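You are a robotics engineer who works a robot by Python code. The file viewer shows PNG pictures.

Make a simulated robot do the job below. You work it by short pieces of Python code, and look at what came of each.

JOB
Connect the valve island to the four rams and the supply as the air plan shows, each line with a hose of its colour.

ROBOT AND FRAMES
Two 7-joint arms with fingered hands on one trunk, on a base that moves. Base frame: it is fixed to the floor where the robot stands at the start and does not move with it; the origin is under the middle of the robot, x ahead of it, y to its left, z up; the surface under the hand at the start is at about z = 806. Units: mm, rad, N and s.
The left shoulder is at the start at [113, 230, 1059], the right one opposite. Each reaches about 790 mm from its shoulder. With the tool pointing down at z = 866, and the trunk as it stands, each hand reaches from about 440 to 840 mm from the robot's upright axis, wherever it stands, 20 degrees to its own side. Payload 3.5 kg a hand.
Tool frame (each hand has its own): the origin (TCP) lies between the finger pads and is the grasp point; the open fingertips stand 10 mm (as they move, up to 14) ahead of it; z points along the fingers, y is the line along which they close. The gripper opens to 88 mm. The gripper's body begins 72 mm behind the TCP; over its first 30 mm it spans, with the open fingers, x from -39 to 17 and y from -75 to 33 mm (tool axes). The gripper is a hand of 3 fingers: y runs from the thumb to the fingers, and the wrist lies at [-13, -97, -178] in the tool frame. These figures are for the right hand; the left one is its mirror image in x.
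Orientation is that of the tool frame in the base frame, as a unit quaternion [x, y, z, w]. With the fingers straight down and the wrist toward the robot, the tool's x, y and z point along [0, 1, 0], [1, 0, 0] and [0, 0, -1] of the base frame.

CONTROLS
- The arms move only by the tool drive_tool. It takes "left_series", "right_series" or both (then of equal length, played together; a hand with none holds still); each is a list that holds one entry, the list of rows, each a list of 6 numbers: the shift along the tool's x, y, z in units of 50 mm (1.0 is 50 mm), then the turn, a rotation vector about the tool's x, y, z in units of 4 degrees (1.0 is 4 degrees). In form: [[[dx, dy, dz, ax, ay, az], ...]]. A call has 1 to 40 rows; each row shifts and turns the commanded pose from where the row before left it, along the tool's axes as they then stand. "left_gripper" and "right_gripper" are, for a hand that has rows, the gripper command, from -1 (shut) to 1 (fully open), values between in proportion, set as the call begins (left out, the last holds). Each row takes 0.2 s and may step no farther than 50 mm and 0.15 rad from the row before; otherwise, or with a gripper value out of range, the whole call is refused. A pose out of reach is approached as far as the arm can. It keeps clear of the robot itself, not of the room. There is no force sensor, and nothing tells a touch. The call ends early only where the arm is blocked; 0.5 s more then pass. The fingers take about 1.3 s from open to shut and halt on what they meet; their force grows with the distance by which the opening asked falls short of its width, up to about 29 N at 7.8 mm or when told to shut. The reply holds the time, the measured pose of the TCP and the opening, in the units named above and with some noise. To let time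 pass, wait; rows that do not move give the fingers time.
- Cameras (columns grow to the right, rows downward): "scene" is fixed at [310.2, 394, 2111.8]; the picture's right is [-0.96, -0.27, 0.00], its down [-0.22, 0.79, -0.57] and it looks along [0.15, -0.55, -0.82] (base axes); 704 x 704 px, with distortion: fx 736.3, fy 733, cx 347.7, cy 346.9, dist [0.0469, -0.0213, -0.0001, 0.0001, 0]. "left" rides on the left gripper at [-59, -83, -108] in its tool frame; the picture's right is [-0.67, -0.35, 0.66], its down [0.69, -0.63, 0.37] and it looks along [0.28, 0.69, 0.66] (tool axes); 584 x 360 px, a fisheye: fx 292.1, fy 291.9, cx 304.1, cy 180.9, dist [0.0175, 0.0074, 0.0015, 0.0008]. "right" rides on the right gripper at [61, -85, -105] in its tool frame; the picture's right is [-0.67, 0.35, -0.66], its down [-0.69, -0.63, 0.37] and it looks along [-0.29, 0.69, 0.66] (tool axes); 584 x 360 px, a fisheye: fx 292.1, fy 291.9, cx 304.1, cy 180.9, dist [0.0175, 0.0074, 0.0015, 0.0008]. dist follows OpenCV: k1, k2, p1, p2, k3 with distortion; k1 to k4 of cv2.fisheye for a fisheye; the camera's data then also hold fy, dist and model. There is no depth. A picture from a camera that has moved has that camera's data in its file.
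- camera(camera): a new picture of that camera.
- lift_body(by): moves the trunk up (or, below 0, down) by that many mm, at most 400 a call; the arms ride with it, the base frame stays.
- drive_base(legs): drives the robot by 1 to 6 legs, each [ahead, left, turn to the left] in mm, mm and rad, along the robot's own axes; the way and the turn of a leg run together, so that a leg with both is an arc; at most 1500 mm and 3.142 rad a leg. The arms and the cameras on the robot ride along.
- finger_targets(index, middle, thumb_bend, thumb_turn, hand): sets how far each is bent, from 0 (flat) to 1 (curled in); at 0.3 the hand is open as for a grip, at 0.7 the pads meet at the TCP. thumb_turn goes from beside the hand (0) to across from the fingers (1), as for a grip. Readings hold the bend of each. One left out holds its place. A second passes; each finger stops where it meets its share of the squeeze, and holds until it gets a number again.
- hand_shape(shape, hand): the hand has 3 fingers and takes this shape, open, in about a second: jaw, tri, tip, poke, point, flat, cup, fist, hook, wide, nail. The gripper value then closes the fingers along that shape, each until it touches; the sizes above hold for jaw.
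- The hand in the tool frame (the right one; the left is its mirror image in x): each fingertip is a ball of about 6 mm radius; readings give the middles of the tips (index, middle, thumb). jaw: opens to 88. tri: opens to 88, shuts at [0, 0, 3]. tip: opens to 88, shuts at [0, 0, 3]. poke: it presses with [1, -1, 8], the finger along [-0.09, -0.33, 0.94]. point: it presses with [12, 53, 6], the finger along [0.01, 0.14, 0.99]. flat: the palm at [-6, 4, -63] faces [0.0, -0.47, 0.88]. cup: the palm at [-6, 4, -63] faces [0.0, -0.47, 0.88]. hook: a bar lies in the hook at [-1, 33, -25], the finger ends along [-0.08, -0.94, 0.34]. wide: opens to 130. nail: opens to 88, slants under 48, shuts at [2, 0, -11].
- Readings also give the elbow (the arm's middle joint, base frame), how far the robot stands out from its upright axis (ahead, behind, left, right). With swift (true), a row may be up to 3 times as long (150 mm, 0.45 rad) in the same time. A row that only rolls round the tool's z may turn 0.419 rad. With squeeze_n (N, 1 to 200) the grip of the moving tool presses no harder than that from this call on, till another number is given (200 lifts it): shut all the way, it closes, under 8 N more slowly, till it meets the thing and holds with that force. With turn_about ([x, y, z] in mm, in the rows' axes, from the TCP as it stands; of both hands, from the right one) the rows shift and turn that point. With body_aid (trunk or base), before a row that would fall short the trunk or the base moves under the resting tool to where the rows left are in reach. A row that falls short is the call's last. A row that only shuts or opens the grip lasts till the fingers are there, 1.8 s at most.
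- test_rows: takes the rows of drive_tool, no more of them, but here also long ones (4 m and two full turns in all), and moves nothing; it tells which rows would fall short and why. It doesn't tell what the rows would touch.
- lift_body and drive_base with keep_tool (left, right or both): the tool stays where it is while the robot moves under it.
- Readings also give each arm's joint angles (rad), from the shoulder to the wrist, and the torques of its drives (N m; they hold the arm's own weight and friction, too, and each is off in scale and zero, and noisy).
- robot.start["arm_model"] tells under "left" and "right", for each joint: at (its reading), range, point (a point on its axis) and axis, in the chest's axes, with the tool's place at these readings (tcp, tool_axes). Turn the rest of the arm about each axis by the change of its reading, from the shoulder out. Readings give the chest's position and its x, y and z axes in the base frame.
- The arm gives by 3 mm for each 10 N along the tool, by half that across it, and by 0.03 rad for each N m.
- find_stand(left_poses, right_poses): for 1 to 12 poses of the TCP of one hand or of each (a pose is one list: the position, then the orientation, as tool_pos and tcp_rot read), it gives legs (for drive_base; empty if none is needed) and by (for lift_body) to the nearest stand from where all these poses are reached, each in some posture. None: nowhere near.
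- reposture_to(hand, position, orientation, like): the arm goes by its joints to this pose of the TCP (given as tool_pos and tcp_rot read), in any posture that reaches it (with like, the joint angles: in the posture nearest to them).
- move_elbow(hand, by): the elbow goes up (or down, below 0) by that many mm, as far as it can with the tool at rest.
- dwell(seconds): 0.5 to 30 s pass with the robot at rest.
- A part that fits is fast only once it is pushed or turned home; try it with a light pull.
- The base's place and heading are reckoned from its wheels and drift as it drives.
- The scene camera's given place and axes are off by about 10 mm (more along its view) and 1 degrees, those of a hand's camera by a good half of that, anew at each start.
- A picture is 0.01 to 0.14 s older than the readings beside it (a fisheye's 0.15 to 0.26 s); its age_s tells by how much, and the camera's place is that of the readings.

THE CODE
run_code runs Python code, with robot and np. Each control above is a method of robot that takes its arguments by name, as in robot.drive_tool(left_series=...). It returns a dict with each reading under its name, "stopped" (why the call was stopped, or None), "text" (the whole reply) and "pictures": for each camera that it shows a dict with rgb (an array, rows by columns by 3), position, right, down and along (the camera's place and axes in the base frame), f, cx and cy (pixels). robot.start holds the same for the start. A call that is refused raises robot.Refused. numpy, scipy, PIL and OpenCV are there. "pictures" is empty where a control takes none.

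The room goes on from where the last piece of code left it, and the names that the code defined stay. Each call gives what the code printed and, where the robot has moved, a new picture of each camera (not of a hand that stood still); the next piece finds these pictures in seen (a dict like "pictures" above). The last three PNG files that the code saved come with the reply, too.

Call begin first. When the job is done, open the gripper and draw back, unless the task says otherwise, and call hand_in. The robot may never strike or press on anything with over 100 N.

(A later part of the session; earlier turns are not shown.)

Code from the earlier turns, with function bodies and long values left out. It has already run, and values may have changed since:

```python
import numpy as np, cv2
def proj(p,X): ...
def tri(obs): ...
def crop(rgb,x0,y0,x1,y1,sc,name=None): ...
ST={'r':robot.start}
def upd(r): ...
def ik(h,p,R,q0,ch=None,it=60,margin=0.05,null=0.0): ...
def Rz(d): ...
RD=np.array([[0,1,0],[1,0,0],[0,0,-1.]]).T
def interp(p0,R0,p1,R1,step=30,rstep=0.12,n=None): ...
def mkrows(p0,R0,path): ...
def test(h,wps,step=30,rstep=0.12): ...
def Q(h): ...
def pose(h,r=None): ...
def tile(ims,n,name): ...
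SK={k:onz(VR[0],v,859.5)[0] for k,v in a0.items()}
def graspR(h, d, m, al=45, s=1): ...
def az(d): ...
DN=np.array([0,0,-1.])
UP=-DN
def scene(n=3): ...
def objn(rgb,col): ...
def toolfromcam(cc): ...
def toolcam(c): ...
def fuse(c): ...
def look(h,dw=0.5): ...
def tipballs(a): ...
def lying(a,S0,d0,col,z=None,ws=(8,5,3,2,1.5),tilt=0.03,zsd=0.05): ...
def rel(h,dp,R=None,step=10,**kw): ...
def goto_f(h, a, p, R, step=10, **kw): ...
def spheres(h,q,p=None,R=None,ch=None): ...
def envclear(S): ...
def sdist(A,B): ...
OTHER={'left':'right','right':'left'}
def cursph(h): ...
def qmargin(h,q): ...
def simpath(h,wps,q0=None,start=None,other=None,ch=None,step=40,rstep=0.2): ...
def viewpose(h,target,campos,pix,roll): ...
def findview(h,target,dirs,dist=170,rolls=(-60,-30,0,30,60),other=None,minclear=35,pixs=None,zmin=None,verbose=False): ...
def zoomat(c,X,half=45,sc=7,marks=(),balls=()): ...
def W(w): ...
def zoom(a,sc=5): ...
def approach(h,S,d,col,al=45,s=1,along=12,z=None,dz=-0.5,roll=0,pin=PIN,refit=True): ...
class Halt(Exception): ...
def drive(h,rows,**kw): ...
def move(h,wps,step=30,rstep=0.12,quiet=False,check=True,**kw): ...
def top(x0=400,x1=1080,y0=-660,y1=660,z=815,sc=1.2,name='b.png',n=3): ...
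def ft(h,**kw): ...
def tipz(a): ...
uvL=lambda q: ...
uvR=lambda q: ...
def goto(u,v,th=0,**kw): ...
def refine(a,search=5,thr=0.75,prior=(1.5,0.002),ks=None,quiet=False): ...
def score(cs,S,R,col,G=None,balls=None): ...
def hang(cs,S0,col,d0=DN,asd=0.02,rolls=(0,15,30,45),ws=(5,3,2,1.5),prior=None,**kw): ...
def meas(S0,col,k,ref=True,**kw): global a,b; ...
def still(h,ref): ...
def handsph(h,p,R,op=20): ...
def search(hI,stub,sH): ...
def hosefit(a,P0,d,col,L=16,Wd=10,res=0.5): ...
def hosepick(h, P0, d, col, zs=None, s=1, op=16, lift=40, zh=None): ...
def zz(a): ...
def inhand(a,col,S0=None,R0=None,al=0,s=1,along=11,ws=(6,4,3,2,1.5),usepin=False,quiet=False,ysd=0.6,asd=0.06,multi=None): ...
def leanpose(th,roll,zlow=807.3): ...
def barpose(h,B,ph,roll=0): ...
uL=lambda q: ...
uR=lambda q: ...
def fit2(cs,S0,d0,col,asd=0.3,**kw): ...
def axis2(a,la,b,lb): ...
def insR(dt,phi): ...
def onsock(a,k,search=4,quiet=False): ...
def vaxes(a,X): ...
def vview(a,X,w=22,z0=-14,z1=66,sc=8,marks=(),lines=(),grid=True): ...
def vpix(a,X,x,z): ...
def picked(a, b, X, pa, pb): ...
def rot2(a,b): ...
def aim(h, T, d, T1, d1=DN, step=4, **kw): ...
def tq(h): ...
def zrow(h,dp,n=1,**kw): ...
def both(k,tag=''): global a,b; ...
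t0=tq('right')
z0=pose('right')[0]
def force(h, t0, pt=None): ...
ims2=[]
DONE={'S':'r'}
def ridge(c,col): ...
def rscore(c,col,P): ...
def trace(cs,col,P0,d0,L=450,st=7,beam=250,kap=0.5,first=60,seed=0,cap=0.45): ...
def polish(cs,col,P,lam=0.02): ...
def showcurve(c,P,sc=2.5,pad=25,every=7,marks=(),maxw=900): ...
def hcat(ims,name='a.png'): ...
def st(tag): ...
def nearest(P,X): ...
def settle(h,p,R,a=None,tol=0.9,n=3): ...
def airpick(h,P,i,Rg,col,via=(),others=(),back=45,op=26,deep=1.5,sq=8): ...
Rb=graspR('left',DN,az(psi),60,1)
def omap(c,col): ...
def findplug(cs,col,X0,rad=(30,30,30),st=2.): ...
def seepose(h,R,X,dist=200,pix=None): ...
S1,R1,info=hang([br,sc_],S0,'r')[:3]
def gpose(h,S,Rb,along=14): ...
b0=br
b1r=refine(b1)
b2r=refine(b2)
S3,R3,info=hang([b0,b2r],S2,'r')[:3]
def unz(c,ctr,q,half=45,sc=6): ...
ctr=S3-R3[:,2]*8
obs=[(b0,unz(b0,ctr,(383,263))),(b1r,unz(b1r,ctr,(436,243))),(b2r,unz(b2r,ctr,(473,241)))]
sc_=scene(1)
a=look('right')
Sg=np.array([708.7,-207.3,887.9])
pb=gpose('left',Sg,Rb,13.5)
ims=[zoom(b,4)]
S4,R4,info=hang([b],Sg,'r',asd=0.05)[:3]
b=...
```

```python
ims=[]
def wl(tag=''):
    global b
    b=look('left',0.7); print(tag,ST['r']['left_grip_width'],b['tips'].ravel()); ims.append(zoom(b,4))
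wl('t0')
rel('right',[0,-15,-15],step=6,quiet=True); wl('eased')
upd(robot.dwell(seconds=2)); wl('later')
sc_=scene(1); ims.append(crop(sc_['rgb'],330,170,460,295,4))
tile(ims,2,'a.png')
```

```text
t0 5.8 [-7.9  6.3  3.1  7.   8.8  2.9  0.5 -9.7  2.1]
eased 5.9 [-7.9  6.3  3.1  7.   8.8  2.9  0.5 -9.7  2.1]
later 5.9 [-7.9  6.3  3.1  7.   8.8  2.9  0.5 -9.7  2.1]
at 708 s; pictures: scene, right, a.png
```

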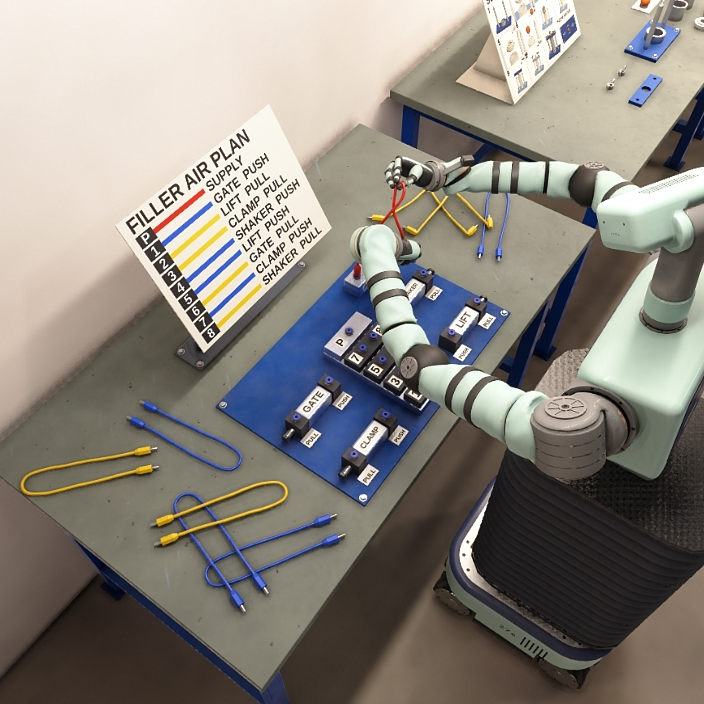

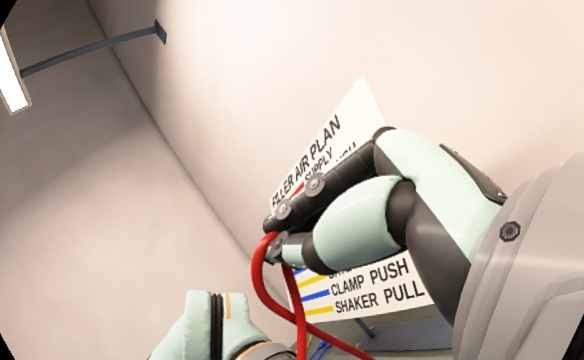

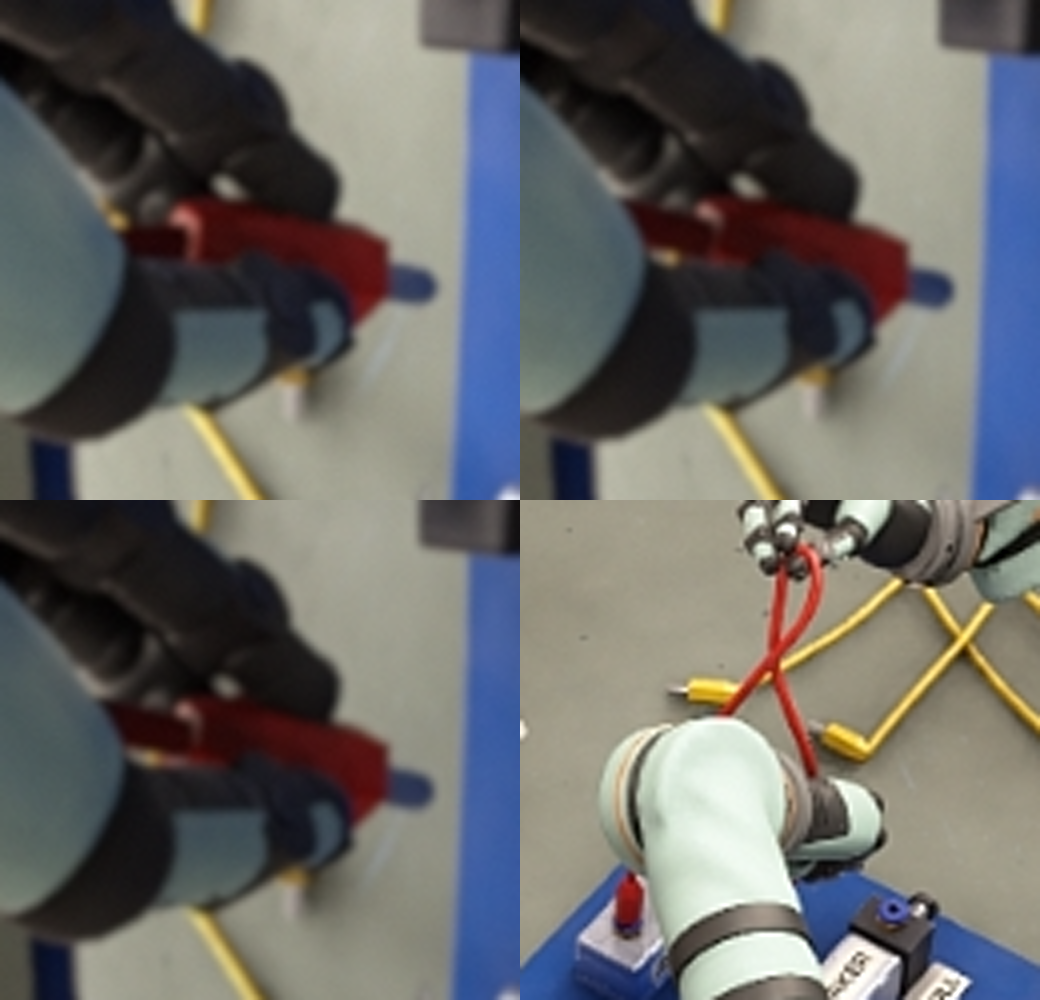

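```python
src='''
def move2(tl,tr,step=15,rstep=0.08,minclear=10,**kw):
    (pl,Rl),(pr_,Rr)=pose('left'),pose('right')
    tl=(np.array(tl[0],float),Rl if tl[1] is None else tl[1]); tr=(np.array(tr[0],float),Rr if tr[1] is None else tr[1])
    n=max(len(interp(pl,Rl,*tl,step,rstep)),len(interp(pr_,Rr,*tr,step,rstep))); L=interp(pl,Rl,*tl,n=n); Rt=interp(pr_,Rr,*tr,n=n)
    ql,qr=Q('left'),Q('right'); cl=1e9; ce=1e9
    for x,y in list(zip(L,Rt))[::2]+[(L[-1],Rt[-1])]:
        ql=ik('left',*x,ql,it=14,null=0.1)[0]; qr=ik('right',*y,qr,it=14,null=0.1)[0]
        A=spheres('left',ql,*x); B=spheres('right',qr,*y); cl=min(cl,sdist(A,B)); ce=min(ce,envclear(A[2:]).min(),envclear(B[2:]).min())
    rl=mkrows(pl,Rl,L); rr=mkrows(pr_,Rr,Rt)
    if cl<minclear or ce<0: raise Halt('sim %.0f %.0f'%(cl,ce))
    for i in range(0,n,40):
        t=robot.test_rows(left_series=[rl[i:i+40]],right_series=[rr[i:i+40]])['text']
        if not t.startswith('every row'): raise Halt('test: '+t)
        r=upd(robot.drive_tool(left_series=[rl[i:i+40]],right_series=[rr[i:i+40]],**kw))
        if r['stopped']: raise Halt(r['stopped'])
    print('move2 clear %.0f %.0f'%(cl,ce),pose('left')[0]-tl[0],pose('right')[0]-tr[0])
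'''
open('lib22.py','w').write(src); exec(src)
ims=[]
rel('left',[-8,8,25],step=8,quiet=True)
Rb2=graspR('left',DN,az(-35),82,1)
move2(([690,-75,935],Rb2),([735,-175,1085],Rz(-50)@pose('right')[1]),step=12,rstep=0.06)
wl('moved'); a=look('right'); sc_=scene(1); ims.append(crop(sc_['rgb'],300,190,430,315,4))
tile(ims,2,'a.png')
```

```text
move2 clear 68 36 [2.13 1.28 1.4 ] [-1.75  2.3  -0.7 ]
moved 5.4 [-7.   5.6  3.4  8.6  8.1  2.7  1.3 -9.6  2.1]
at 714 s; pictures: scene, right, left, a.png
```

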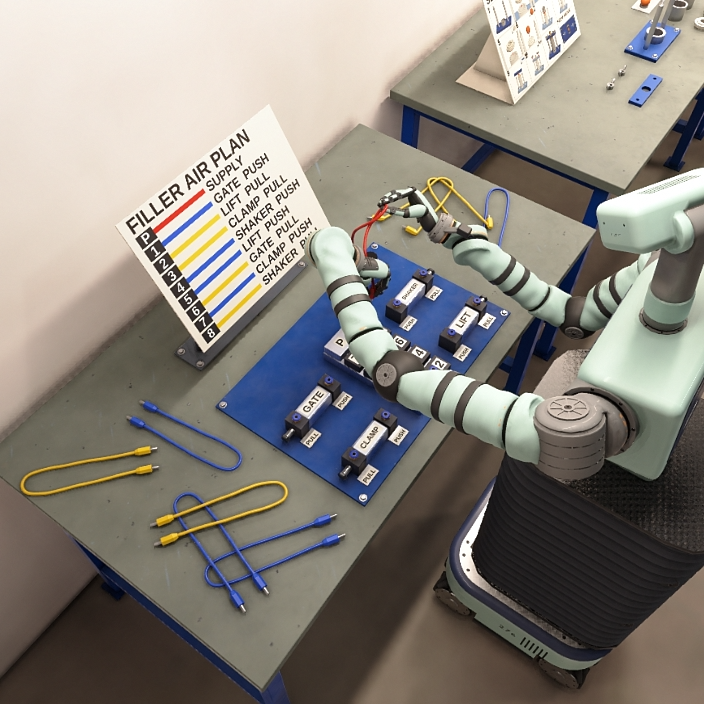

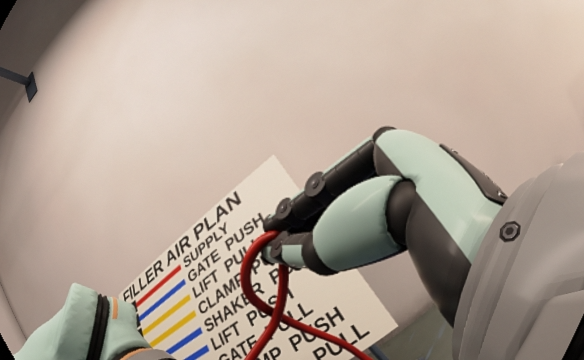

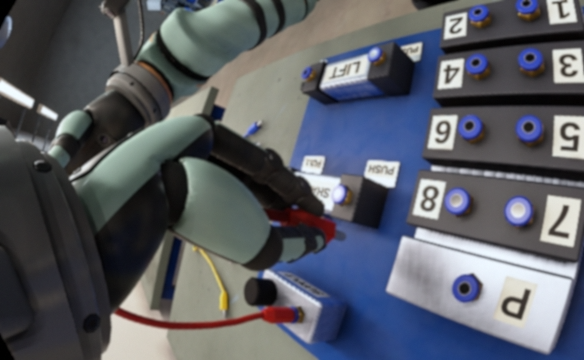

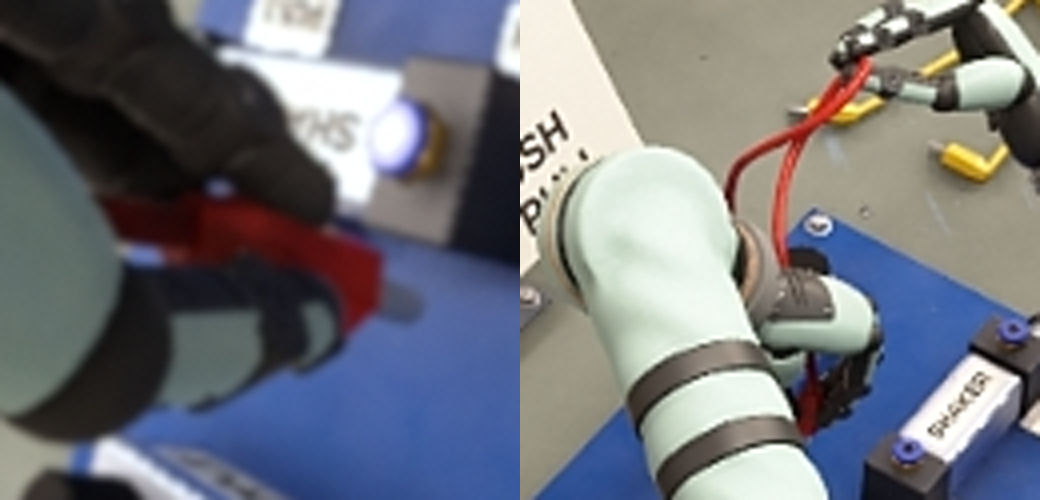

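```python
ims=[]
drive('right',[[0]*6]*2,grip=W(30)); wl('opened'); sc_=scene(1); ims.append(crop(sc_['rgb'],320,170,450,295,4))
p,R=pose('right'); move('right',[(p-60*R[:,2]+[0,0,0],R)],step=12,quiet=True); wl('back'); sc_=scene(1); ims.append(crop(sc_['rgb'],320,170,450,295,4))
tile(ims,2,'a.png')
```

```text
opened 5.4 [-7.   5.6  3.4  8.6  8.1  2.7  1.3 -9.6  2.1]
back 5.4 [-6.9  7.6  3.6  8.6  8.1  2.7 -0.1 -9.6  2. ]
at 719 s; pictures: scene, right, a.png
```

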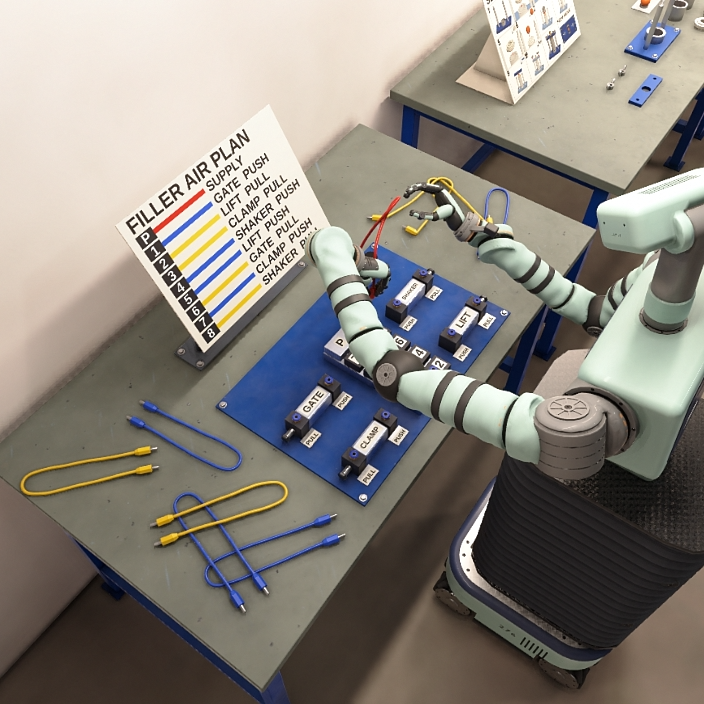

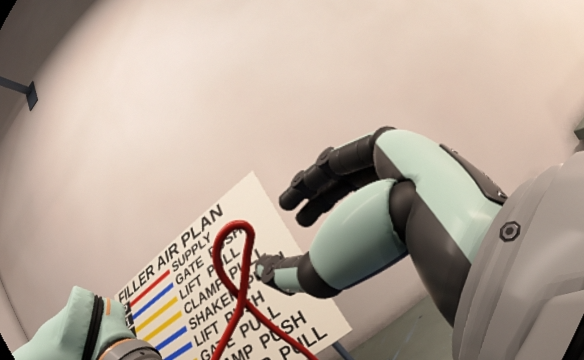

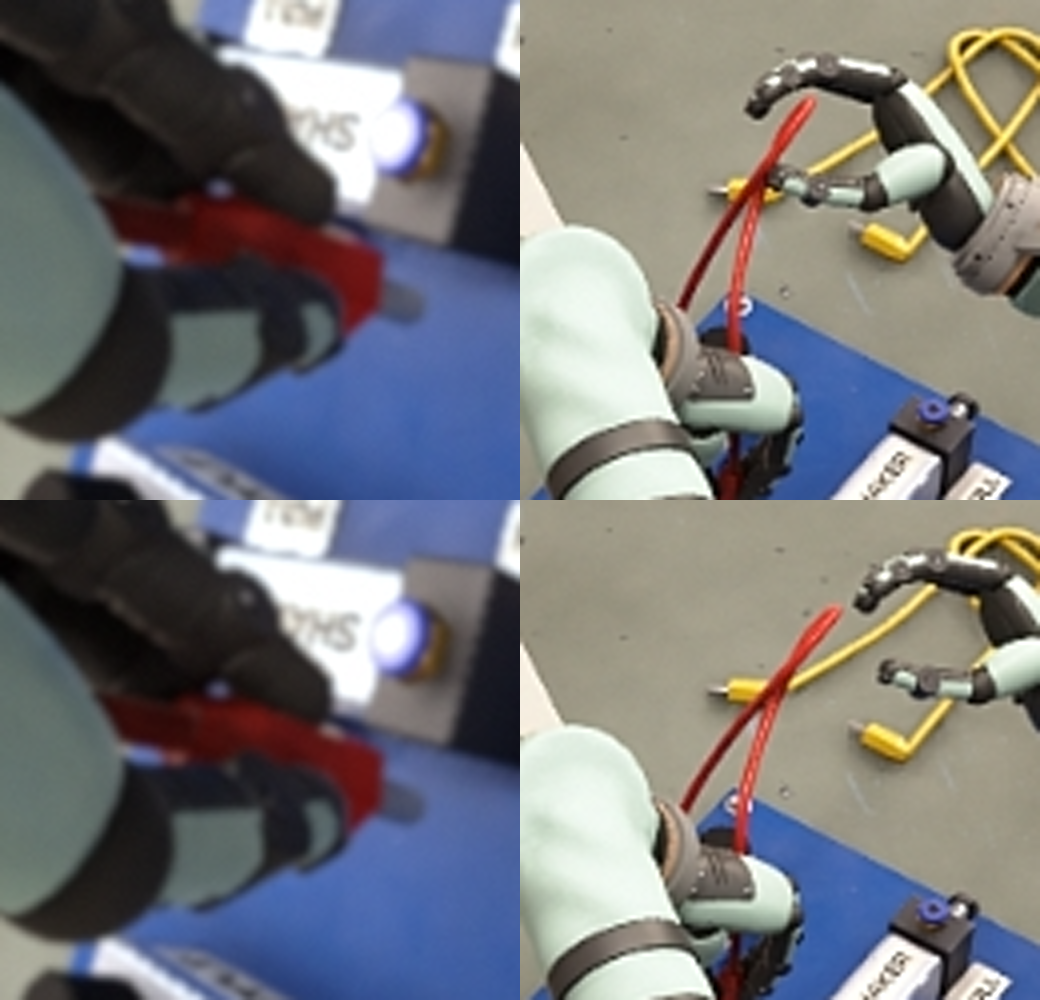

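```python
k='P'; Rb2=graspR('left',DN,az(-35),88,1)
move('left',[(SK[k]+[0,0,25+32],Rb2)],step=15,rstep=0.06)
V=findview('right',SK[k]+[0,0,20],[az(195)+[0,0,0.4],az(210)+[0,0,0.4],az(180)+[0,0,0.45],az(225)+[0,0,0.4]],dist=190,minclear=25,verbose=True)
pr_,Rr=V[0][1:3]
wps=[(pose('right')[0]+[-60,-20,-20],None),(pr_+[-20,-50,50],Rr),(pr_,Rr)]
print(test('right',wps),simpath('right',wps))
```

```text
left at [706.44 -10.42 916.4 ] err [ 0.8  -0.35 -2.17] rot 0.3 w 5.8 margin 0.58
1.62 [723.97 -88.34 907.56] [ 1.01  0.69 -1.03  1.64  0.24 -0.47  1.22] (np.float64(31.950723577844656), np.float64(37.416770118509135), 3, 0)
1.6 [703.09 -90.42 907.56] [ 0.74  0.45 -0.74  1.79  0.15 -0.91  1.16] (np.float64(28.650243153218923), np.float64(29.53636911743095), 1, 0)
1.56 [ 729.38 -106.61  910.02] [ 1.24  0.74 -1.24  1.7   0.45 -0.8   1.  ] (np.float64(40.38121182254471), np.float64(25.615700015201824), 3, -30)
every row is in reach
right fingertips at the last pose, as now bent (base frame): [[562.0, -591.0, 919.0], [567.0, -606.0, 918.0], [532.0, -607.0, 893.0]] {'err': 0.0, 'margin': 0.41, 'env': 45.6, 'other': 37.42, 'q': array([ 0.97,  0.67, -0.97,  1.63,  0.31, -0.47,  1.11])}
at 721 s; pictures: scene, left
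```

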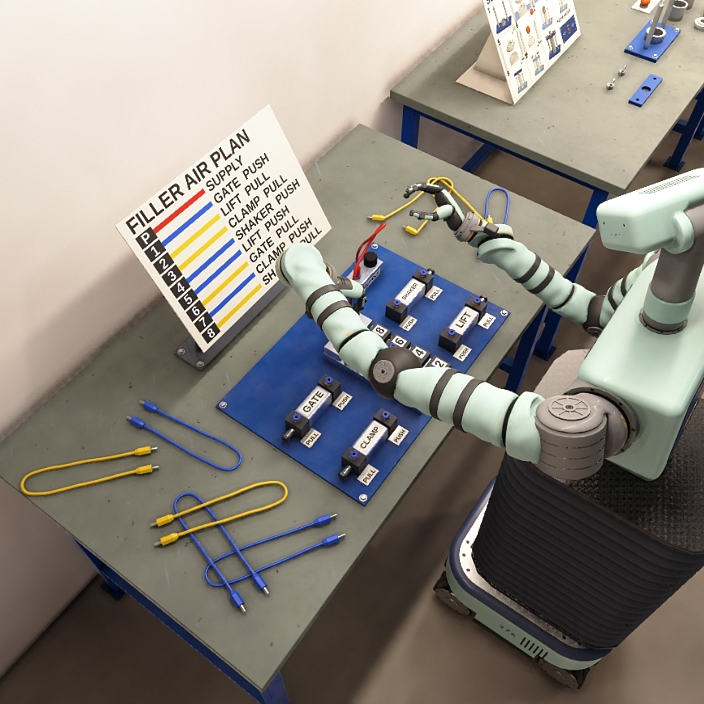

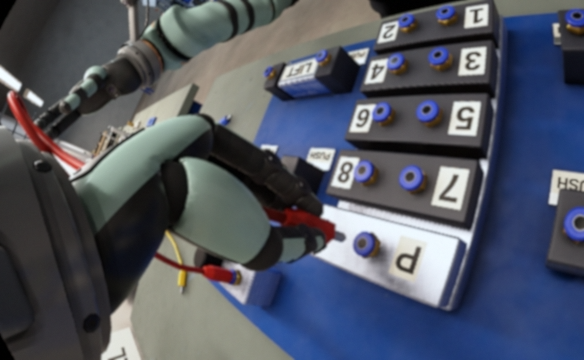

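```python
pr_=pr_+[-15,-15,8]
wps=[(pose('right')[0]+[-60,-20,-20],None),(pr_+[-30,-50,50],Rr),(pr_,Rr)]
move('right',wps,step=30,grip=-0.9)
b=onsock(look('left'),k); a=onsock(look('right'),k)
tile([vview(b,SK[k],sc=9,z1=80,w=28),vview(a,SK[k],sc=9,z1=80,w=28)],2,'a.png')
print(b['position']-SK[k],a['position']-SK[k],b['tips'].ravel())
```

```text
right at [ 709.27 -101.6   916.8 ] err [0.31 1.74 1.24] rot 0.3 w 3.9 margin 0.76
onsock left [-0.62 -0.18  0.13] 0.91
onsock right [-0.03 -0.19 -0.32] 0.86
[  0.91 108.93 161.6 ] [-139.19 -138.94   98.53] [-6.6  6.3  2.8  8.6  8.1  2.7  1.5 -9.8  1.9]
at 726 s; pictures: scene, right, a.png
```

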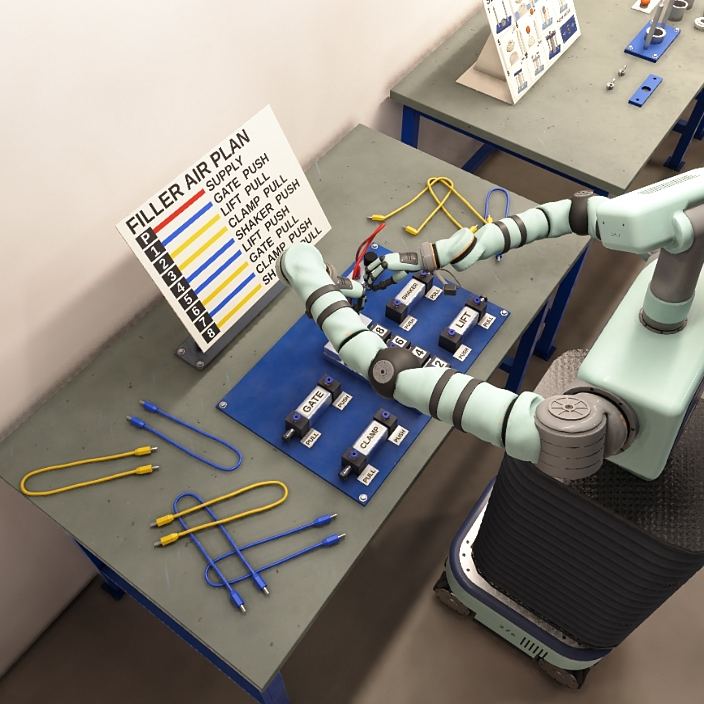

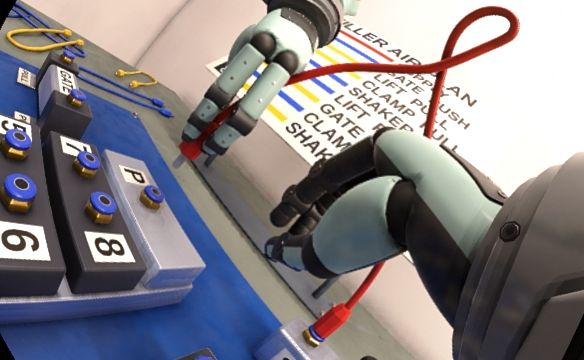

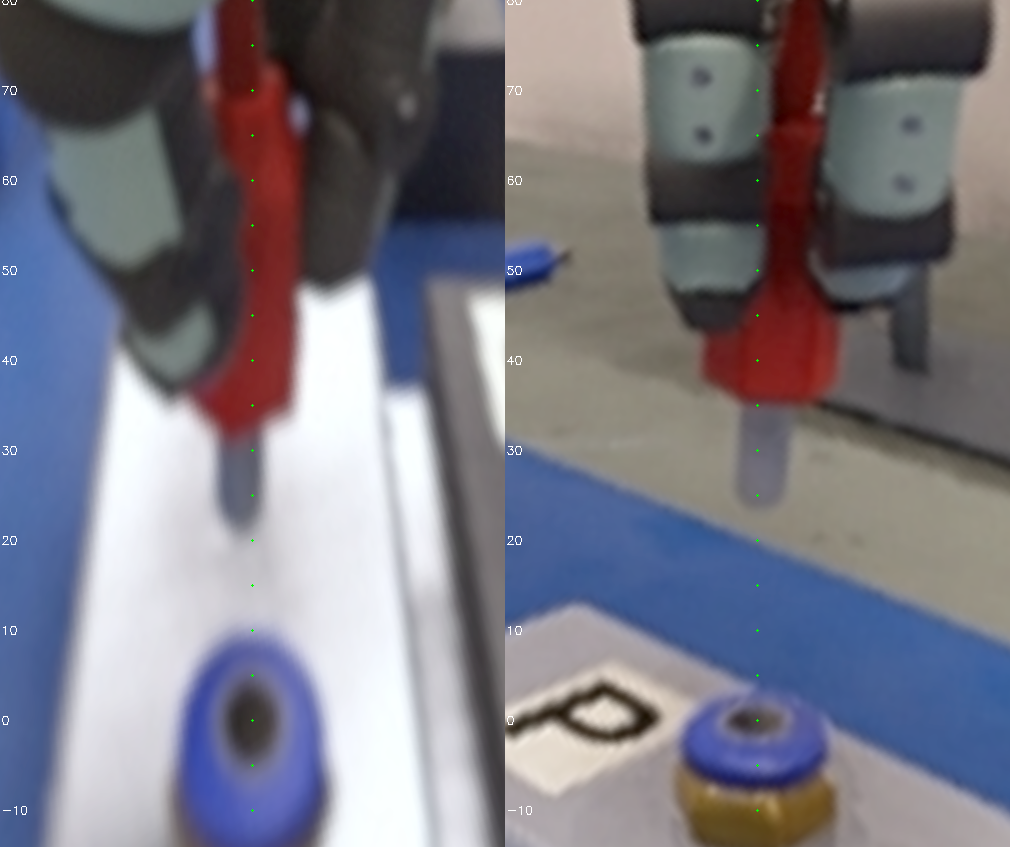

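```python
T,d=picked(b,a,SK[k],(-1.4,25.5,-1.2,71),(0.45,26.5,4.4,66)); print(T-SK[k],d)
Tl=b['fR'].T@(T-b['fp']); dl=b['fR'].T@d; print(Tl,dl)
aim('left',T,d,SK[k]+[0,0,6])
b=onsock(look('left'),k); a=still('right',a)
tile([vview(b,SK[k],sc=10),vview(a,SK[k],sc=10)],2,'a.png')
print(b['fp']+b['fR']@Tl-SK[k],b['fR']@dl)
```

```text
[ 1.35  0.92 23.31] [ 0.    0.14 -0.99]
[-2.11 -2.58 32.51] [-0.11 -0.12  0.99]
onsock left [-0.31 -0.13  0.13] 0.85
[-0.04  1.04  5.65] [-0.01  0.   -1.  ]
at 728 s; pictures: scene, left, a.png
```

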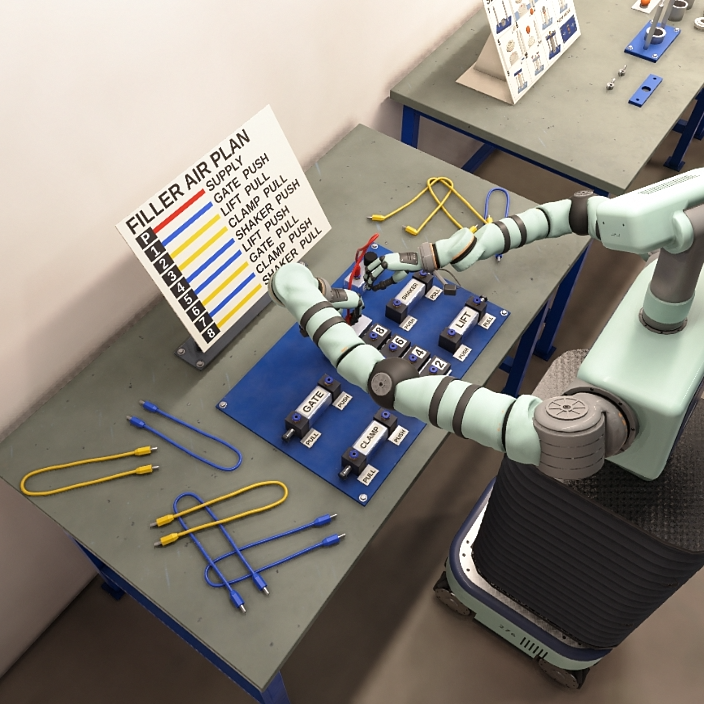

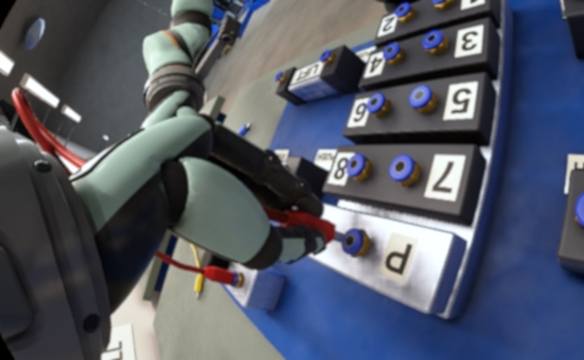

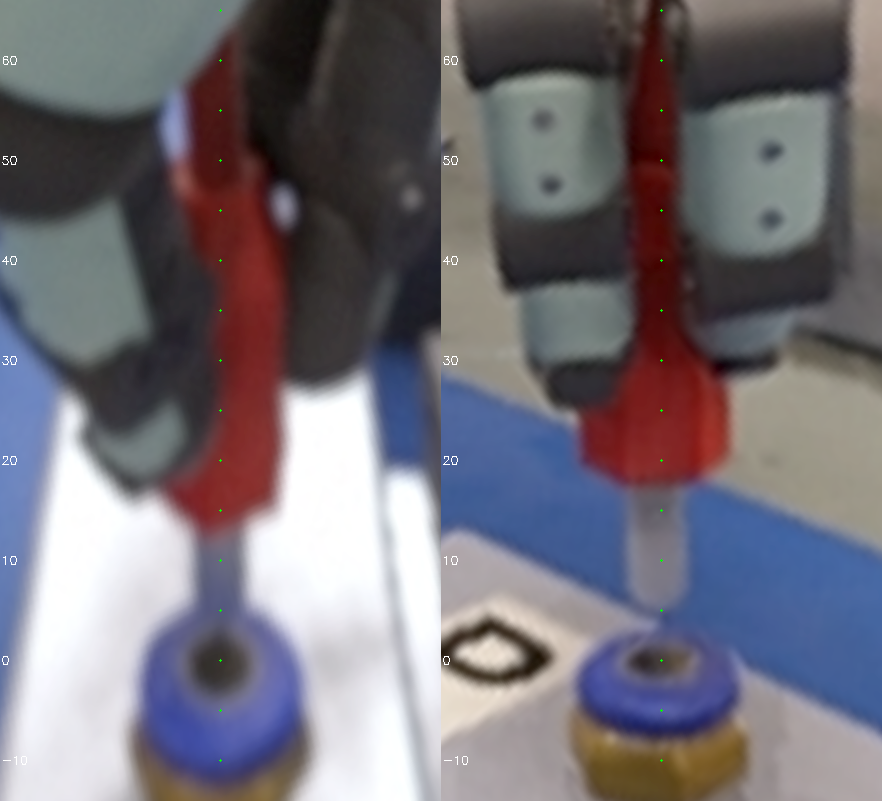

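```python
def two(h,k,tag=''):
    global OB
    o=OTHER[h]; c=onsock(look(h,0.5),k,quiet=True); OB=still(o,OB); F=force(h,t0)
    print(tag,'dp',pose(h)[0]-z0,'F',F,'w',ST['r'][h+'_grip_width'],c['tips'].ravel())
    ims.append(vview(c,SK[k],z1=50,w=18,sc=7)); ims2.append(vview(OB,SK[k],z1=50,w=18,sc=7)); return c,F
OB=a; ims=[]; ims2=[]; h='left'; t0=tq(h); z0=pose(h)[0]
zrow(h,[0,-0.5,-9],5); c,F=two(h,k)
if F[2]<6:
    zrow(h,[0,0,-7],4); c,F=two(h,k)
tile(ims+ims2,len(ims),'a.png')
```

```text
dp [ 0.67 -1.24 -8.5 ] F [0.48 0.01 0.03] w 5.4 [-6.6  6.3  2.8  8.6  8.1  2.7  1.5 -9.8  1.9]
 dp [ -0.23  -1.68 -13.4 ] F [-0.3   0.99  4.76] w 5.5 [-6.6  6.3  2.8  8.6  8.1  2.7  1.5 -9.8  1.9]
at 732 s; pictures: scene, left, a.png
```

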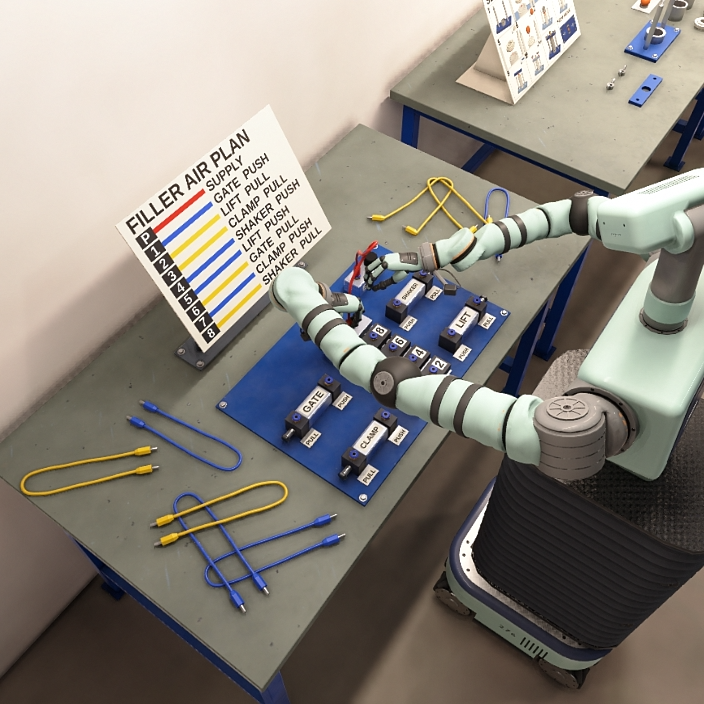

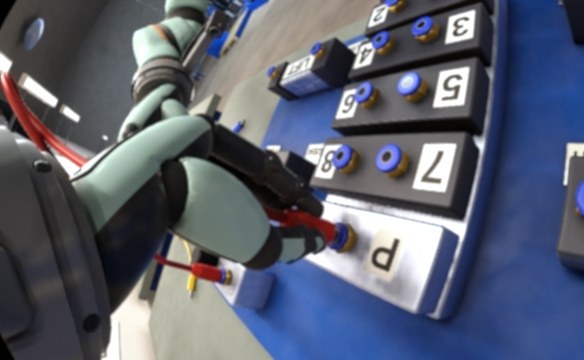

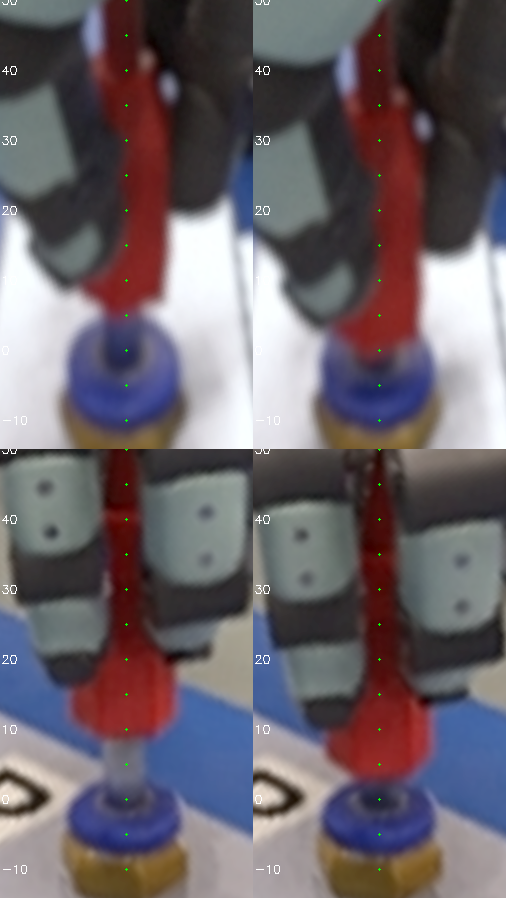

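```python
ims=[]; ims2=[]
zrow(h,[0,0,-1],2,grip=-1,squeeze_n=28); c,F=two(h,k)
for i in range(6):
    zrow(h,[0,0,-3.5],2); c,F=two(h,k)
    if F[2]>28: break
tile(ims+ims2,len(ims),'a.png')
```

```text
dp [  0.99  -2.09 -14.5 ] F [0.29 0.11 5.6 ] w 2.8 [-7.4  4.7  2.9  9.2  7.9  3.5  1.9 -8.5  1.3]
 dp [ -0.45  -2.83 -16.6 ] F [ 0.44 -0.45  9.35] w 2.8 [-8.6  3.3  2.9  6.6  8.9  2.9  2.9 -7.6  0.4]
 dp [ -0.45  -1.66 -16.8 ] F [ 1.    1.74 14.7 ] w 3.0 [-7.5  3.1  2.8  6.6  8.9  2.9  2.3 -8.4  1.1]
 dp [  0.47  -2.71 -21.2 ] F [ 2.17  1.15 13.02] w 3.0 [-7.5  3.1  2.8  6.6  8.9  2.9  0.7 -7.8  0.1]
 dp [ -0.96  -1.74 -22.3 ] F [-1.26  4.11 18.86] w 3.0 [-6.7  4.5  2.6  9.   8.4  3.5  2.9 -9.   1. ]
 dp [ -0.96  -1.74 -22.7 ] F [-1.46  4.64 25.5 ] w 3.0 [-6.7  4.5  2.6  9.   8.4  3.5  2.9 -9.   1. ]
 dp [ -1.16  -1.18 -22.8 ] F [-0.84  5.46 31.06] w 3.1 [-6.7  4.5  2.6  9.   8.4  3.5  4.3 -7.8  0.6]
at 740 s; pictures: scene, left, a.png
```

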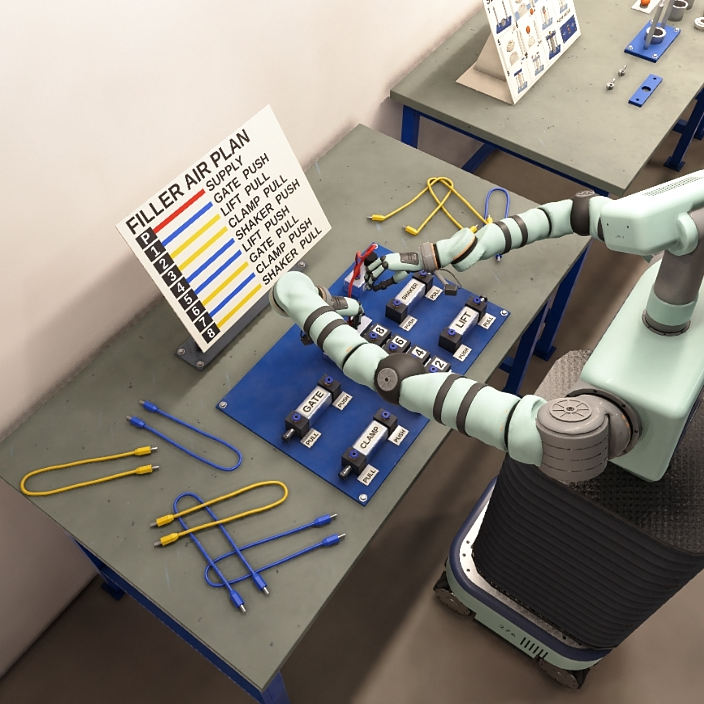

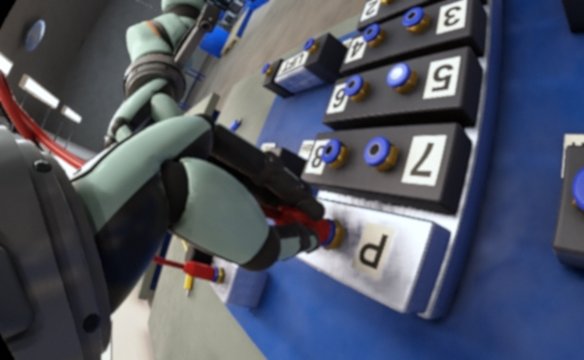

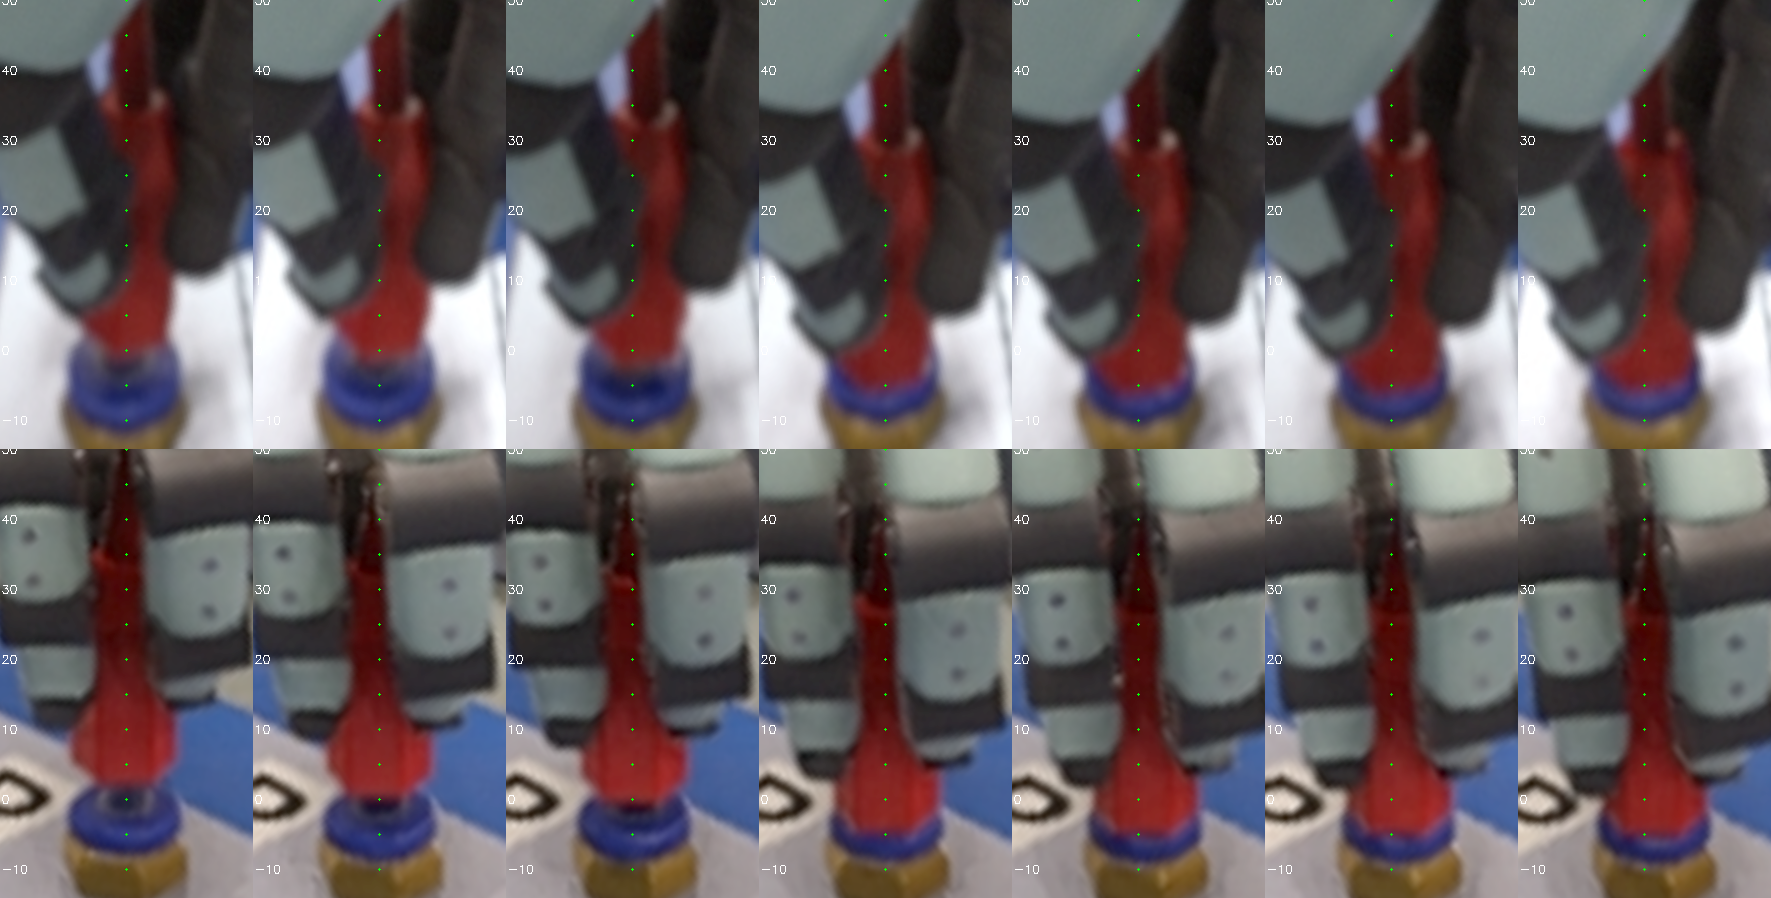

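```python
ims=[]; ims2=[]
zrow(h,[0.5,-1.5,16],5); c,F=two(h,k,'unload')
zrow(h,[0,0,4],2); c,F=two(h,k,'pull')
zrow(h,[0,0,-3],2); drive(h,[[0]*6]*2,grip=W(34)); c,F=two(h,k,'open')
p,R=pose(h); move(h,[(p+20*az(145)+[0,0,20],R),(p+60*az(140)+[0,0,50],R)],step=12); c,F=two(h,k,'away')
tile(ims+ims2,len(ims),'a.png'); DONE['P']='r'
```

```text
unload dp [ -2.11  -0.35 -21.5 ] F [-1.08  4.53  0.22] w 2.7 [-6.7  4.5  2.6  8.4  9.6  4.3  3.4 -8.   0.7]
pull dp [ -0.65  -1.41 -20.  ] F [-1.07  3.65 -7.23] w 2.3 [-6.6  4.   2.8  8.2  8.9  3.7  3.4 -8.   0.7]
open dp [  1.06  -2.28 -19.  ] F [-0.18 -0.09  0.33] w 34.8 [ -6.8  23.2   3.2   7.2  22.5   3.7   0.2 -23.9   1.5]
left at [659.62  29.94 930.  ] err [-0.69 -0.39 -0.3 ] rot 0.1 w 34.8 margin 0.39
away dp [-45.69  35.87  30.6 ] F [ 0.16 -1.66 -0.52] w 34.8 [ -6.8  23.2   3.2   7.2  22.5   3.7   0.2 -23.9   1.5]
at 749 s; pictures: scene, left, a.png
```

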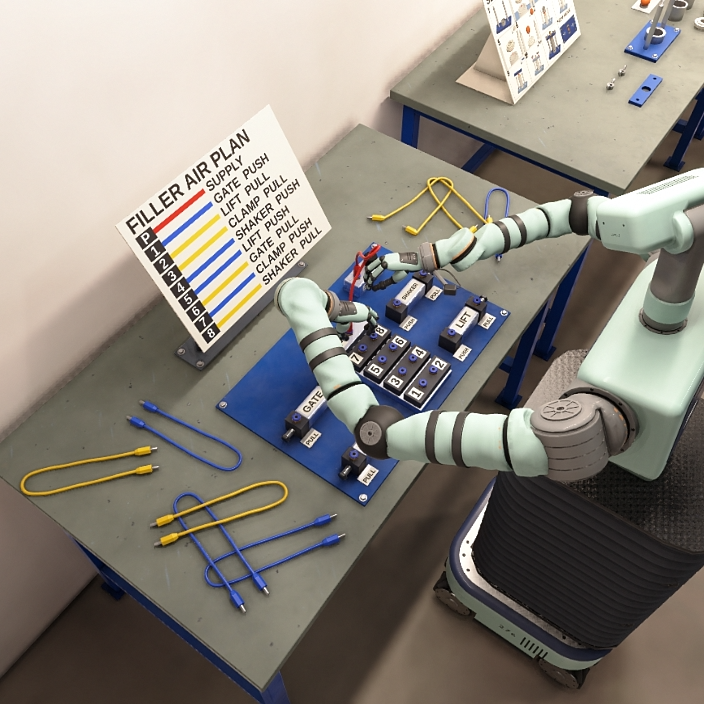

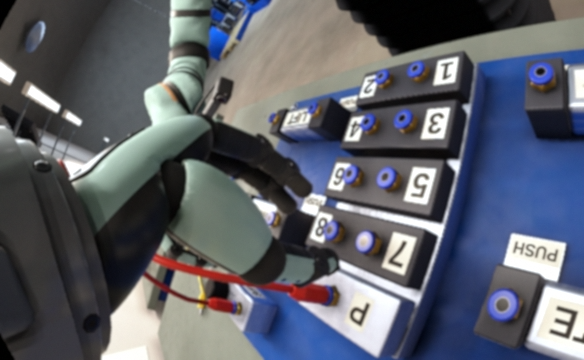

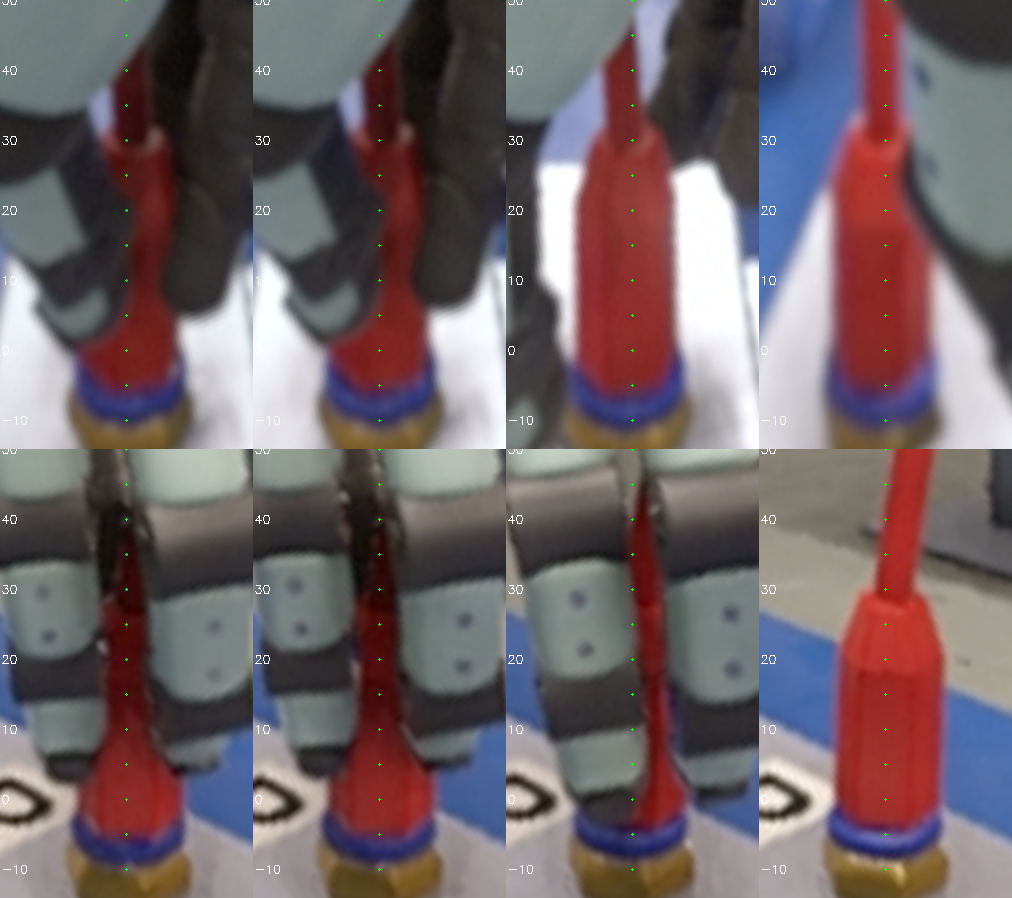

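```python
p,R=pose('left'); move('left',[(p+[-40,90,60],R),([580,230,1010],Rz(-10)@RD)],step=30)
p,R=pose('right'); move('right',[(p+[-70,-50,30],R)],step=25)
a=look('right'); b=look('left'); sc_=scene(2); ar=refine(a)
P=trace([sc_,ar],'r',SK['S']+[0,0,32],UP,L=465,first=15); print(P[::4].round(0))
hcat([showcurve(sc_,P),showcurve(ar,P)])
```

```text
left at [ 579.91  230.86 1010.4 ] err [-0.09  0.86  0.4 ] rot 0.3 w 34.8 margin 0.32
right at [ 638.93 -153.55  946.1 ] err [-0.04 -2.48 -0.3 ] rot 0.1 w 3.9 margin 0.41
right refine [('3', 0.88), ('4', 0.91), ('5', 0.84), ('6', 0.9), ('7', 0.79), ('8', 0.86), ('Ss', 0.91)] [ 0.35 -0.3   0.07] 0.14
[[ 784. -153.  885.]
 [ 775. -140.  907.]
 [ 764. -124.  928.]
 [ 754. -109.  949.]
 [ 743.  -93.  969.]
 [ 733.  -77.  990.]
 [ 723.  -61. 1011.]
 [ 713.  -45. 1031.]
 [ 702.  -30. 1051.]
 [ 691.  -15. 1073.]
 [ 681.    1. 1094.]
 [ 669.   19. 1110.]
 [ 654.   41. 1121.]
 [ 643.   65. 1129.]
 [ 631.   88. 1139.]
 [ 618.  109. 1152.]
 [ 607.  126. 1171.]]
at 757 s; pictures: scene, right, left, a.png
```

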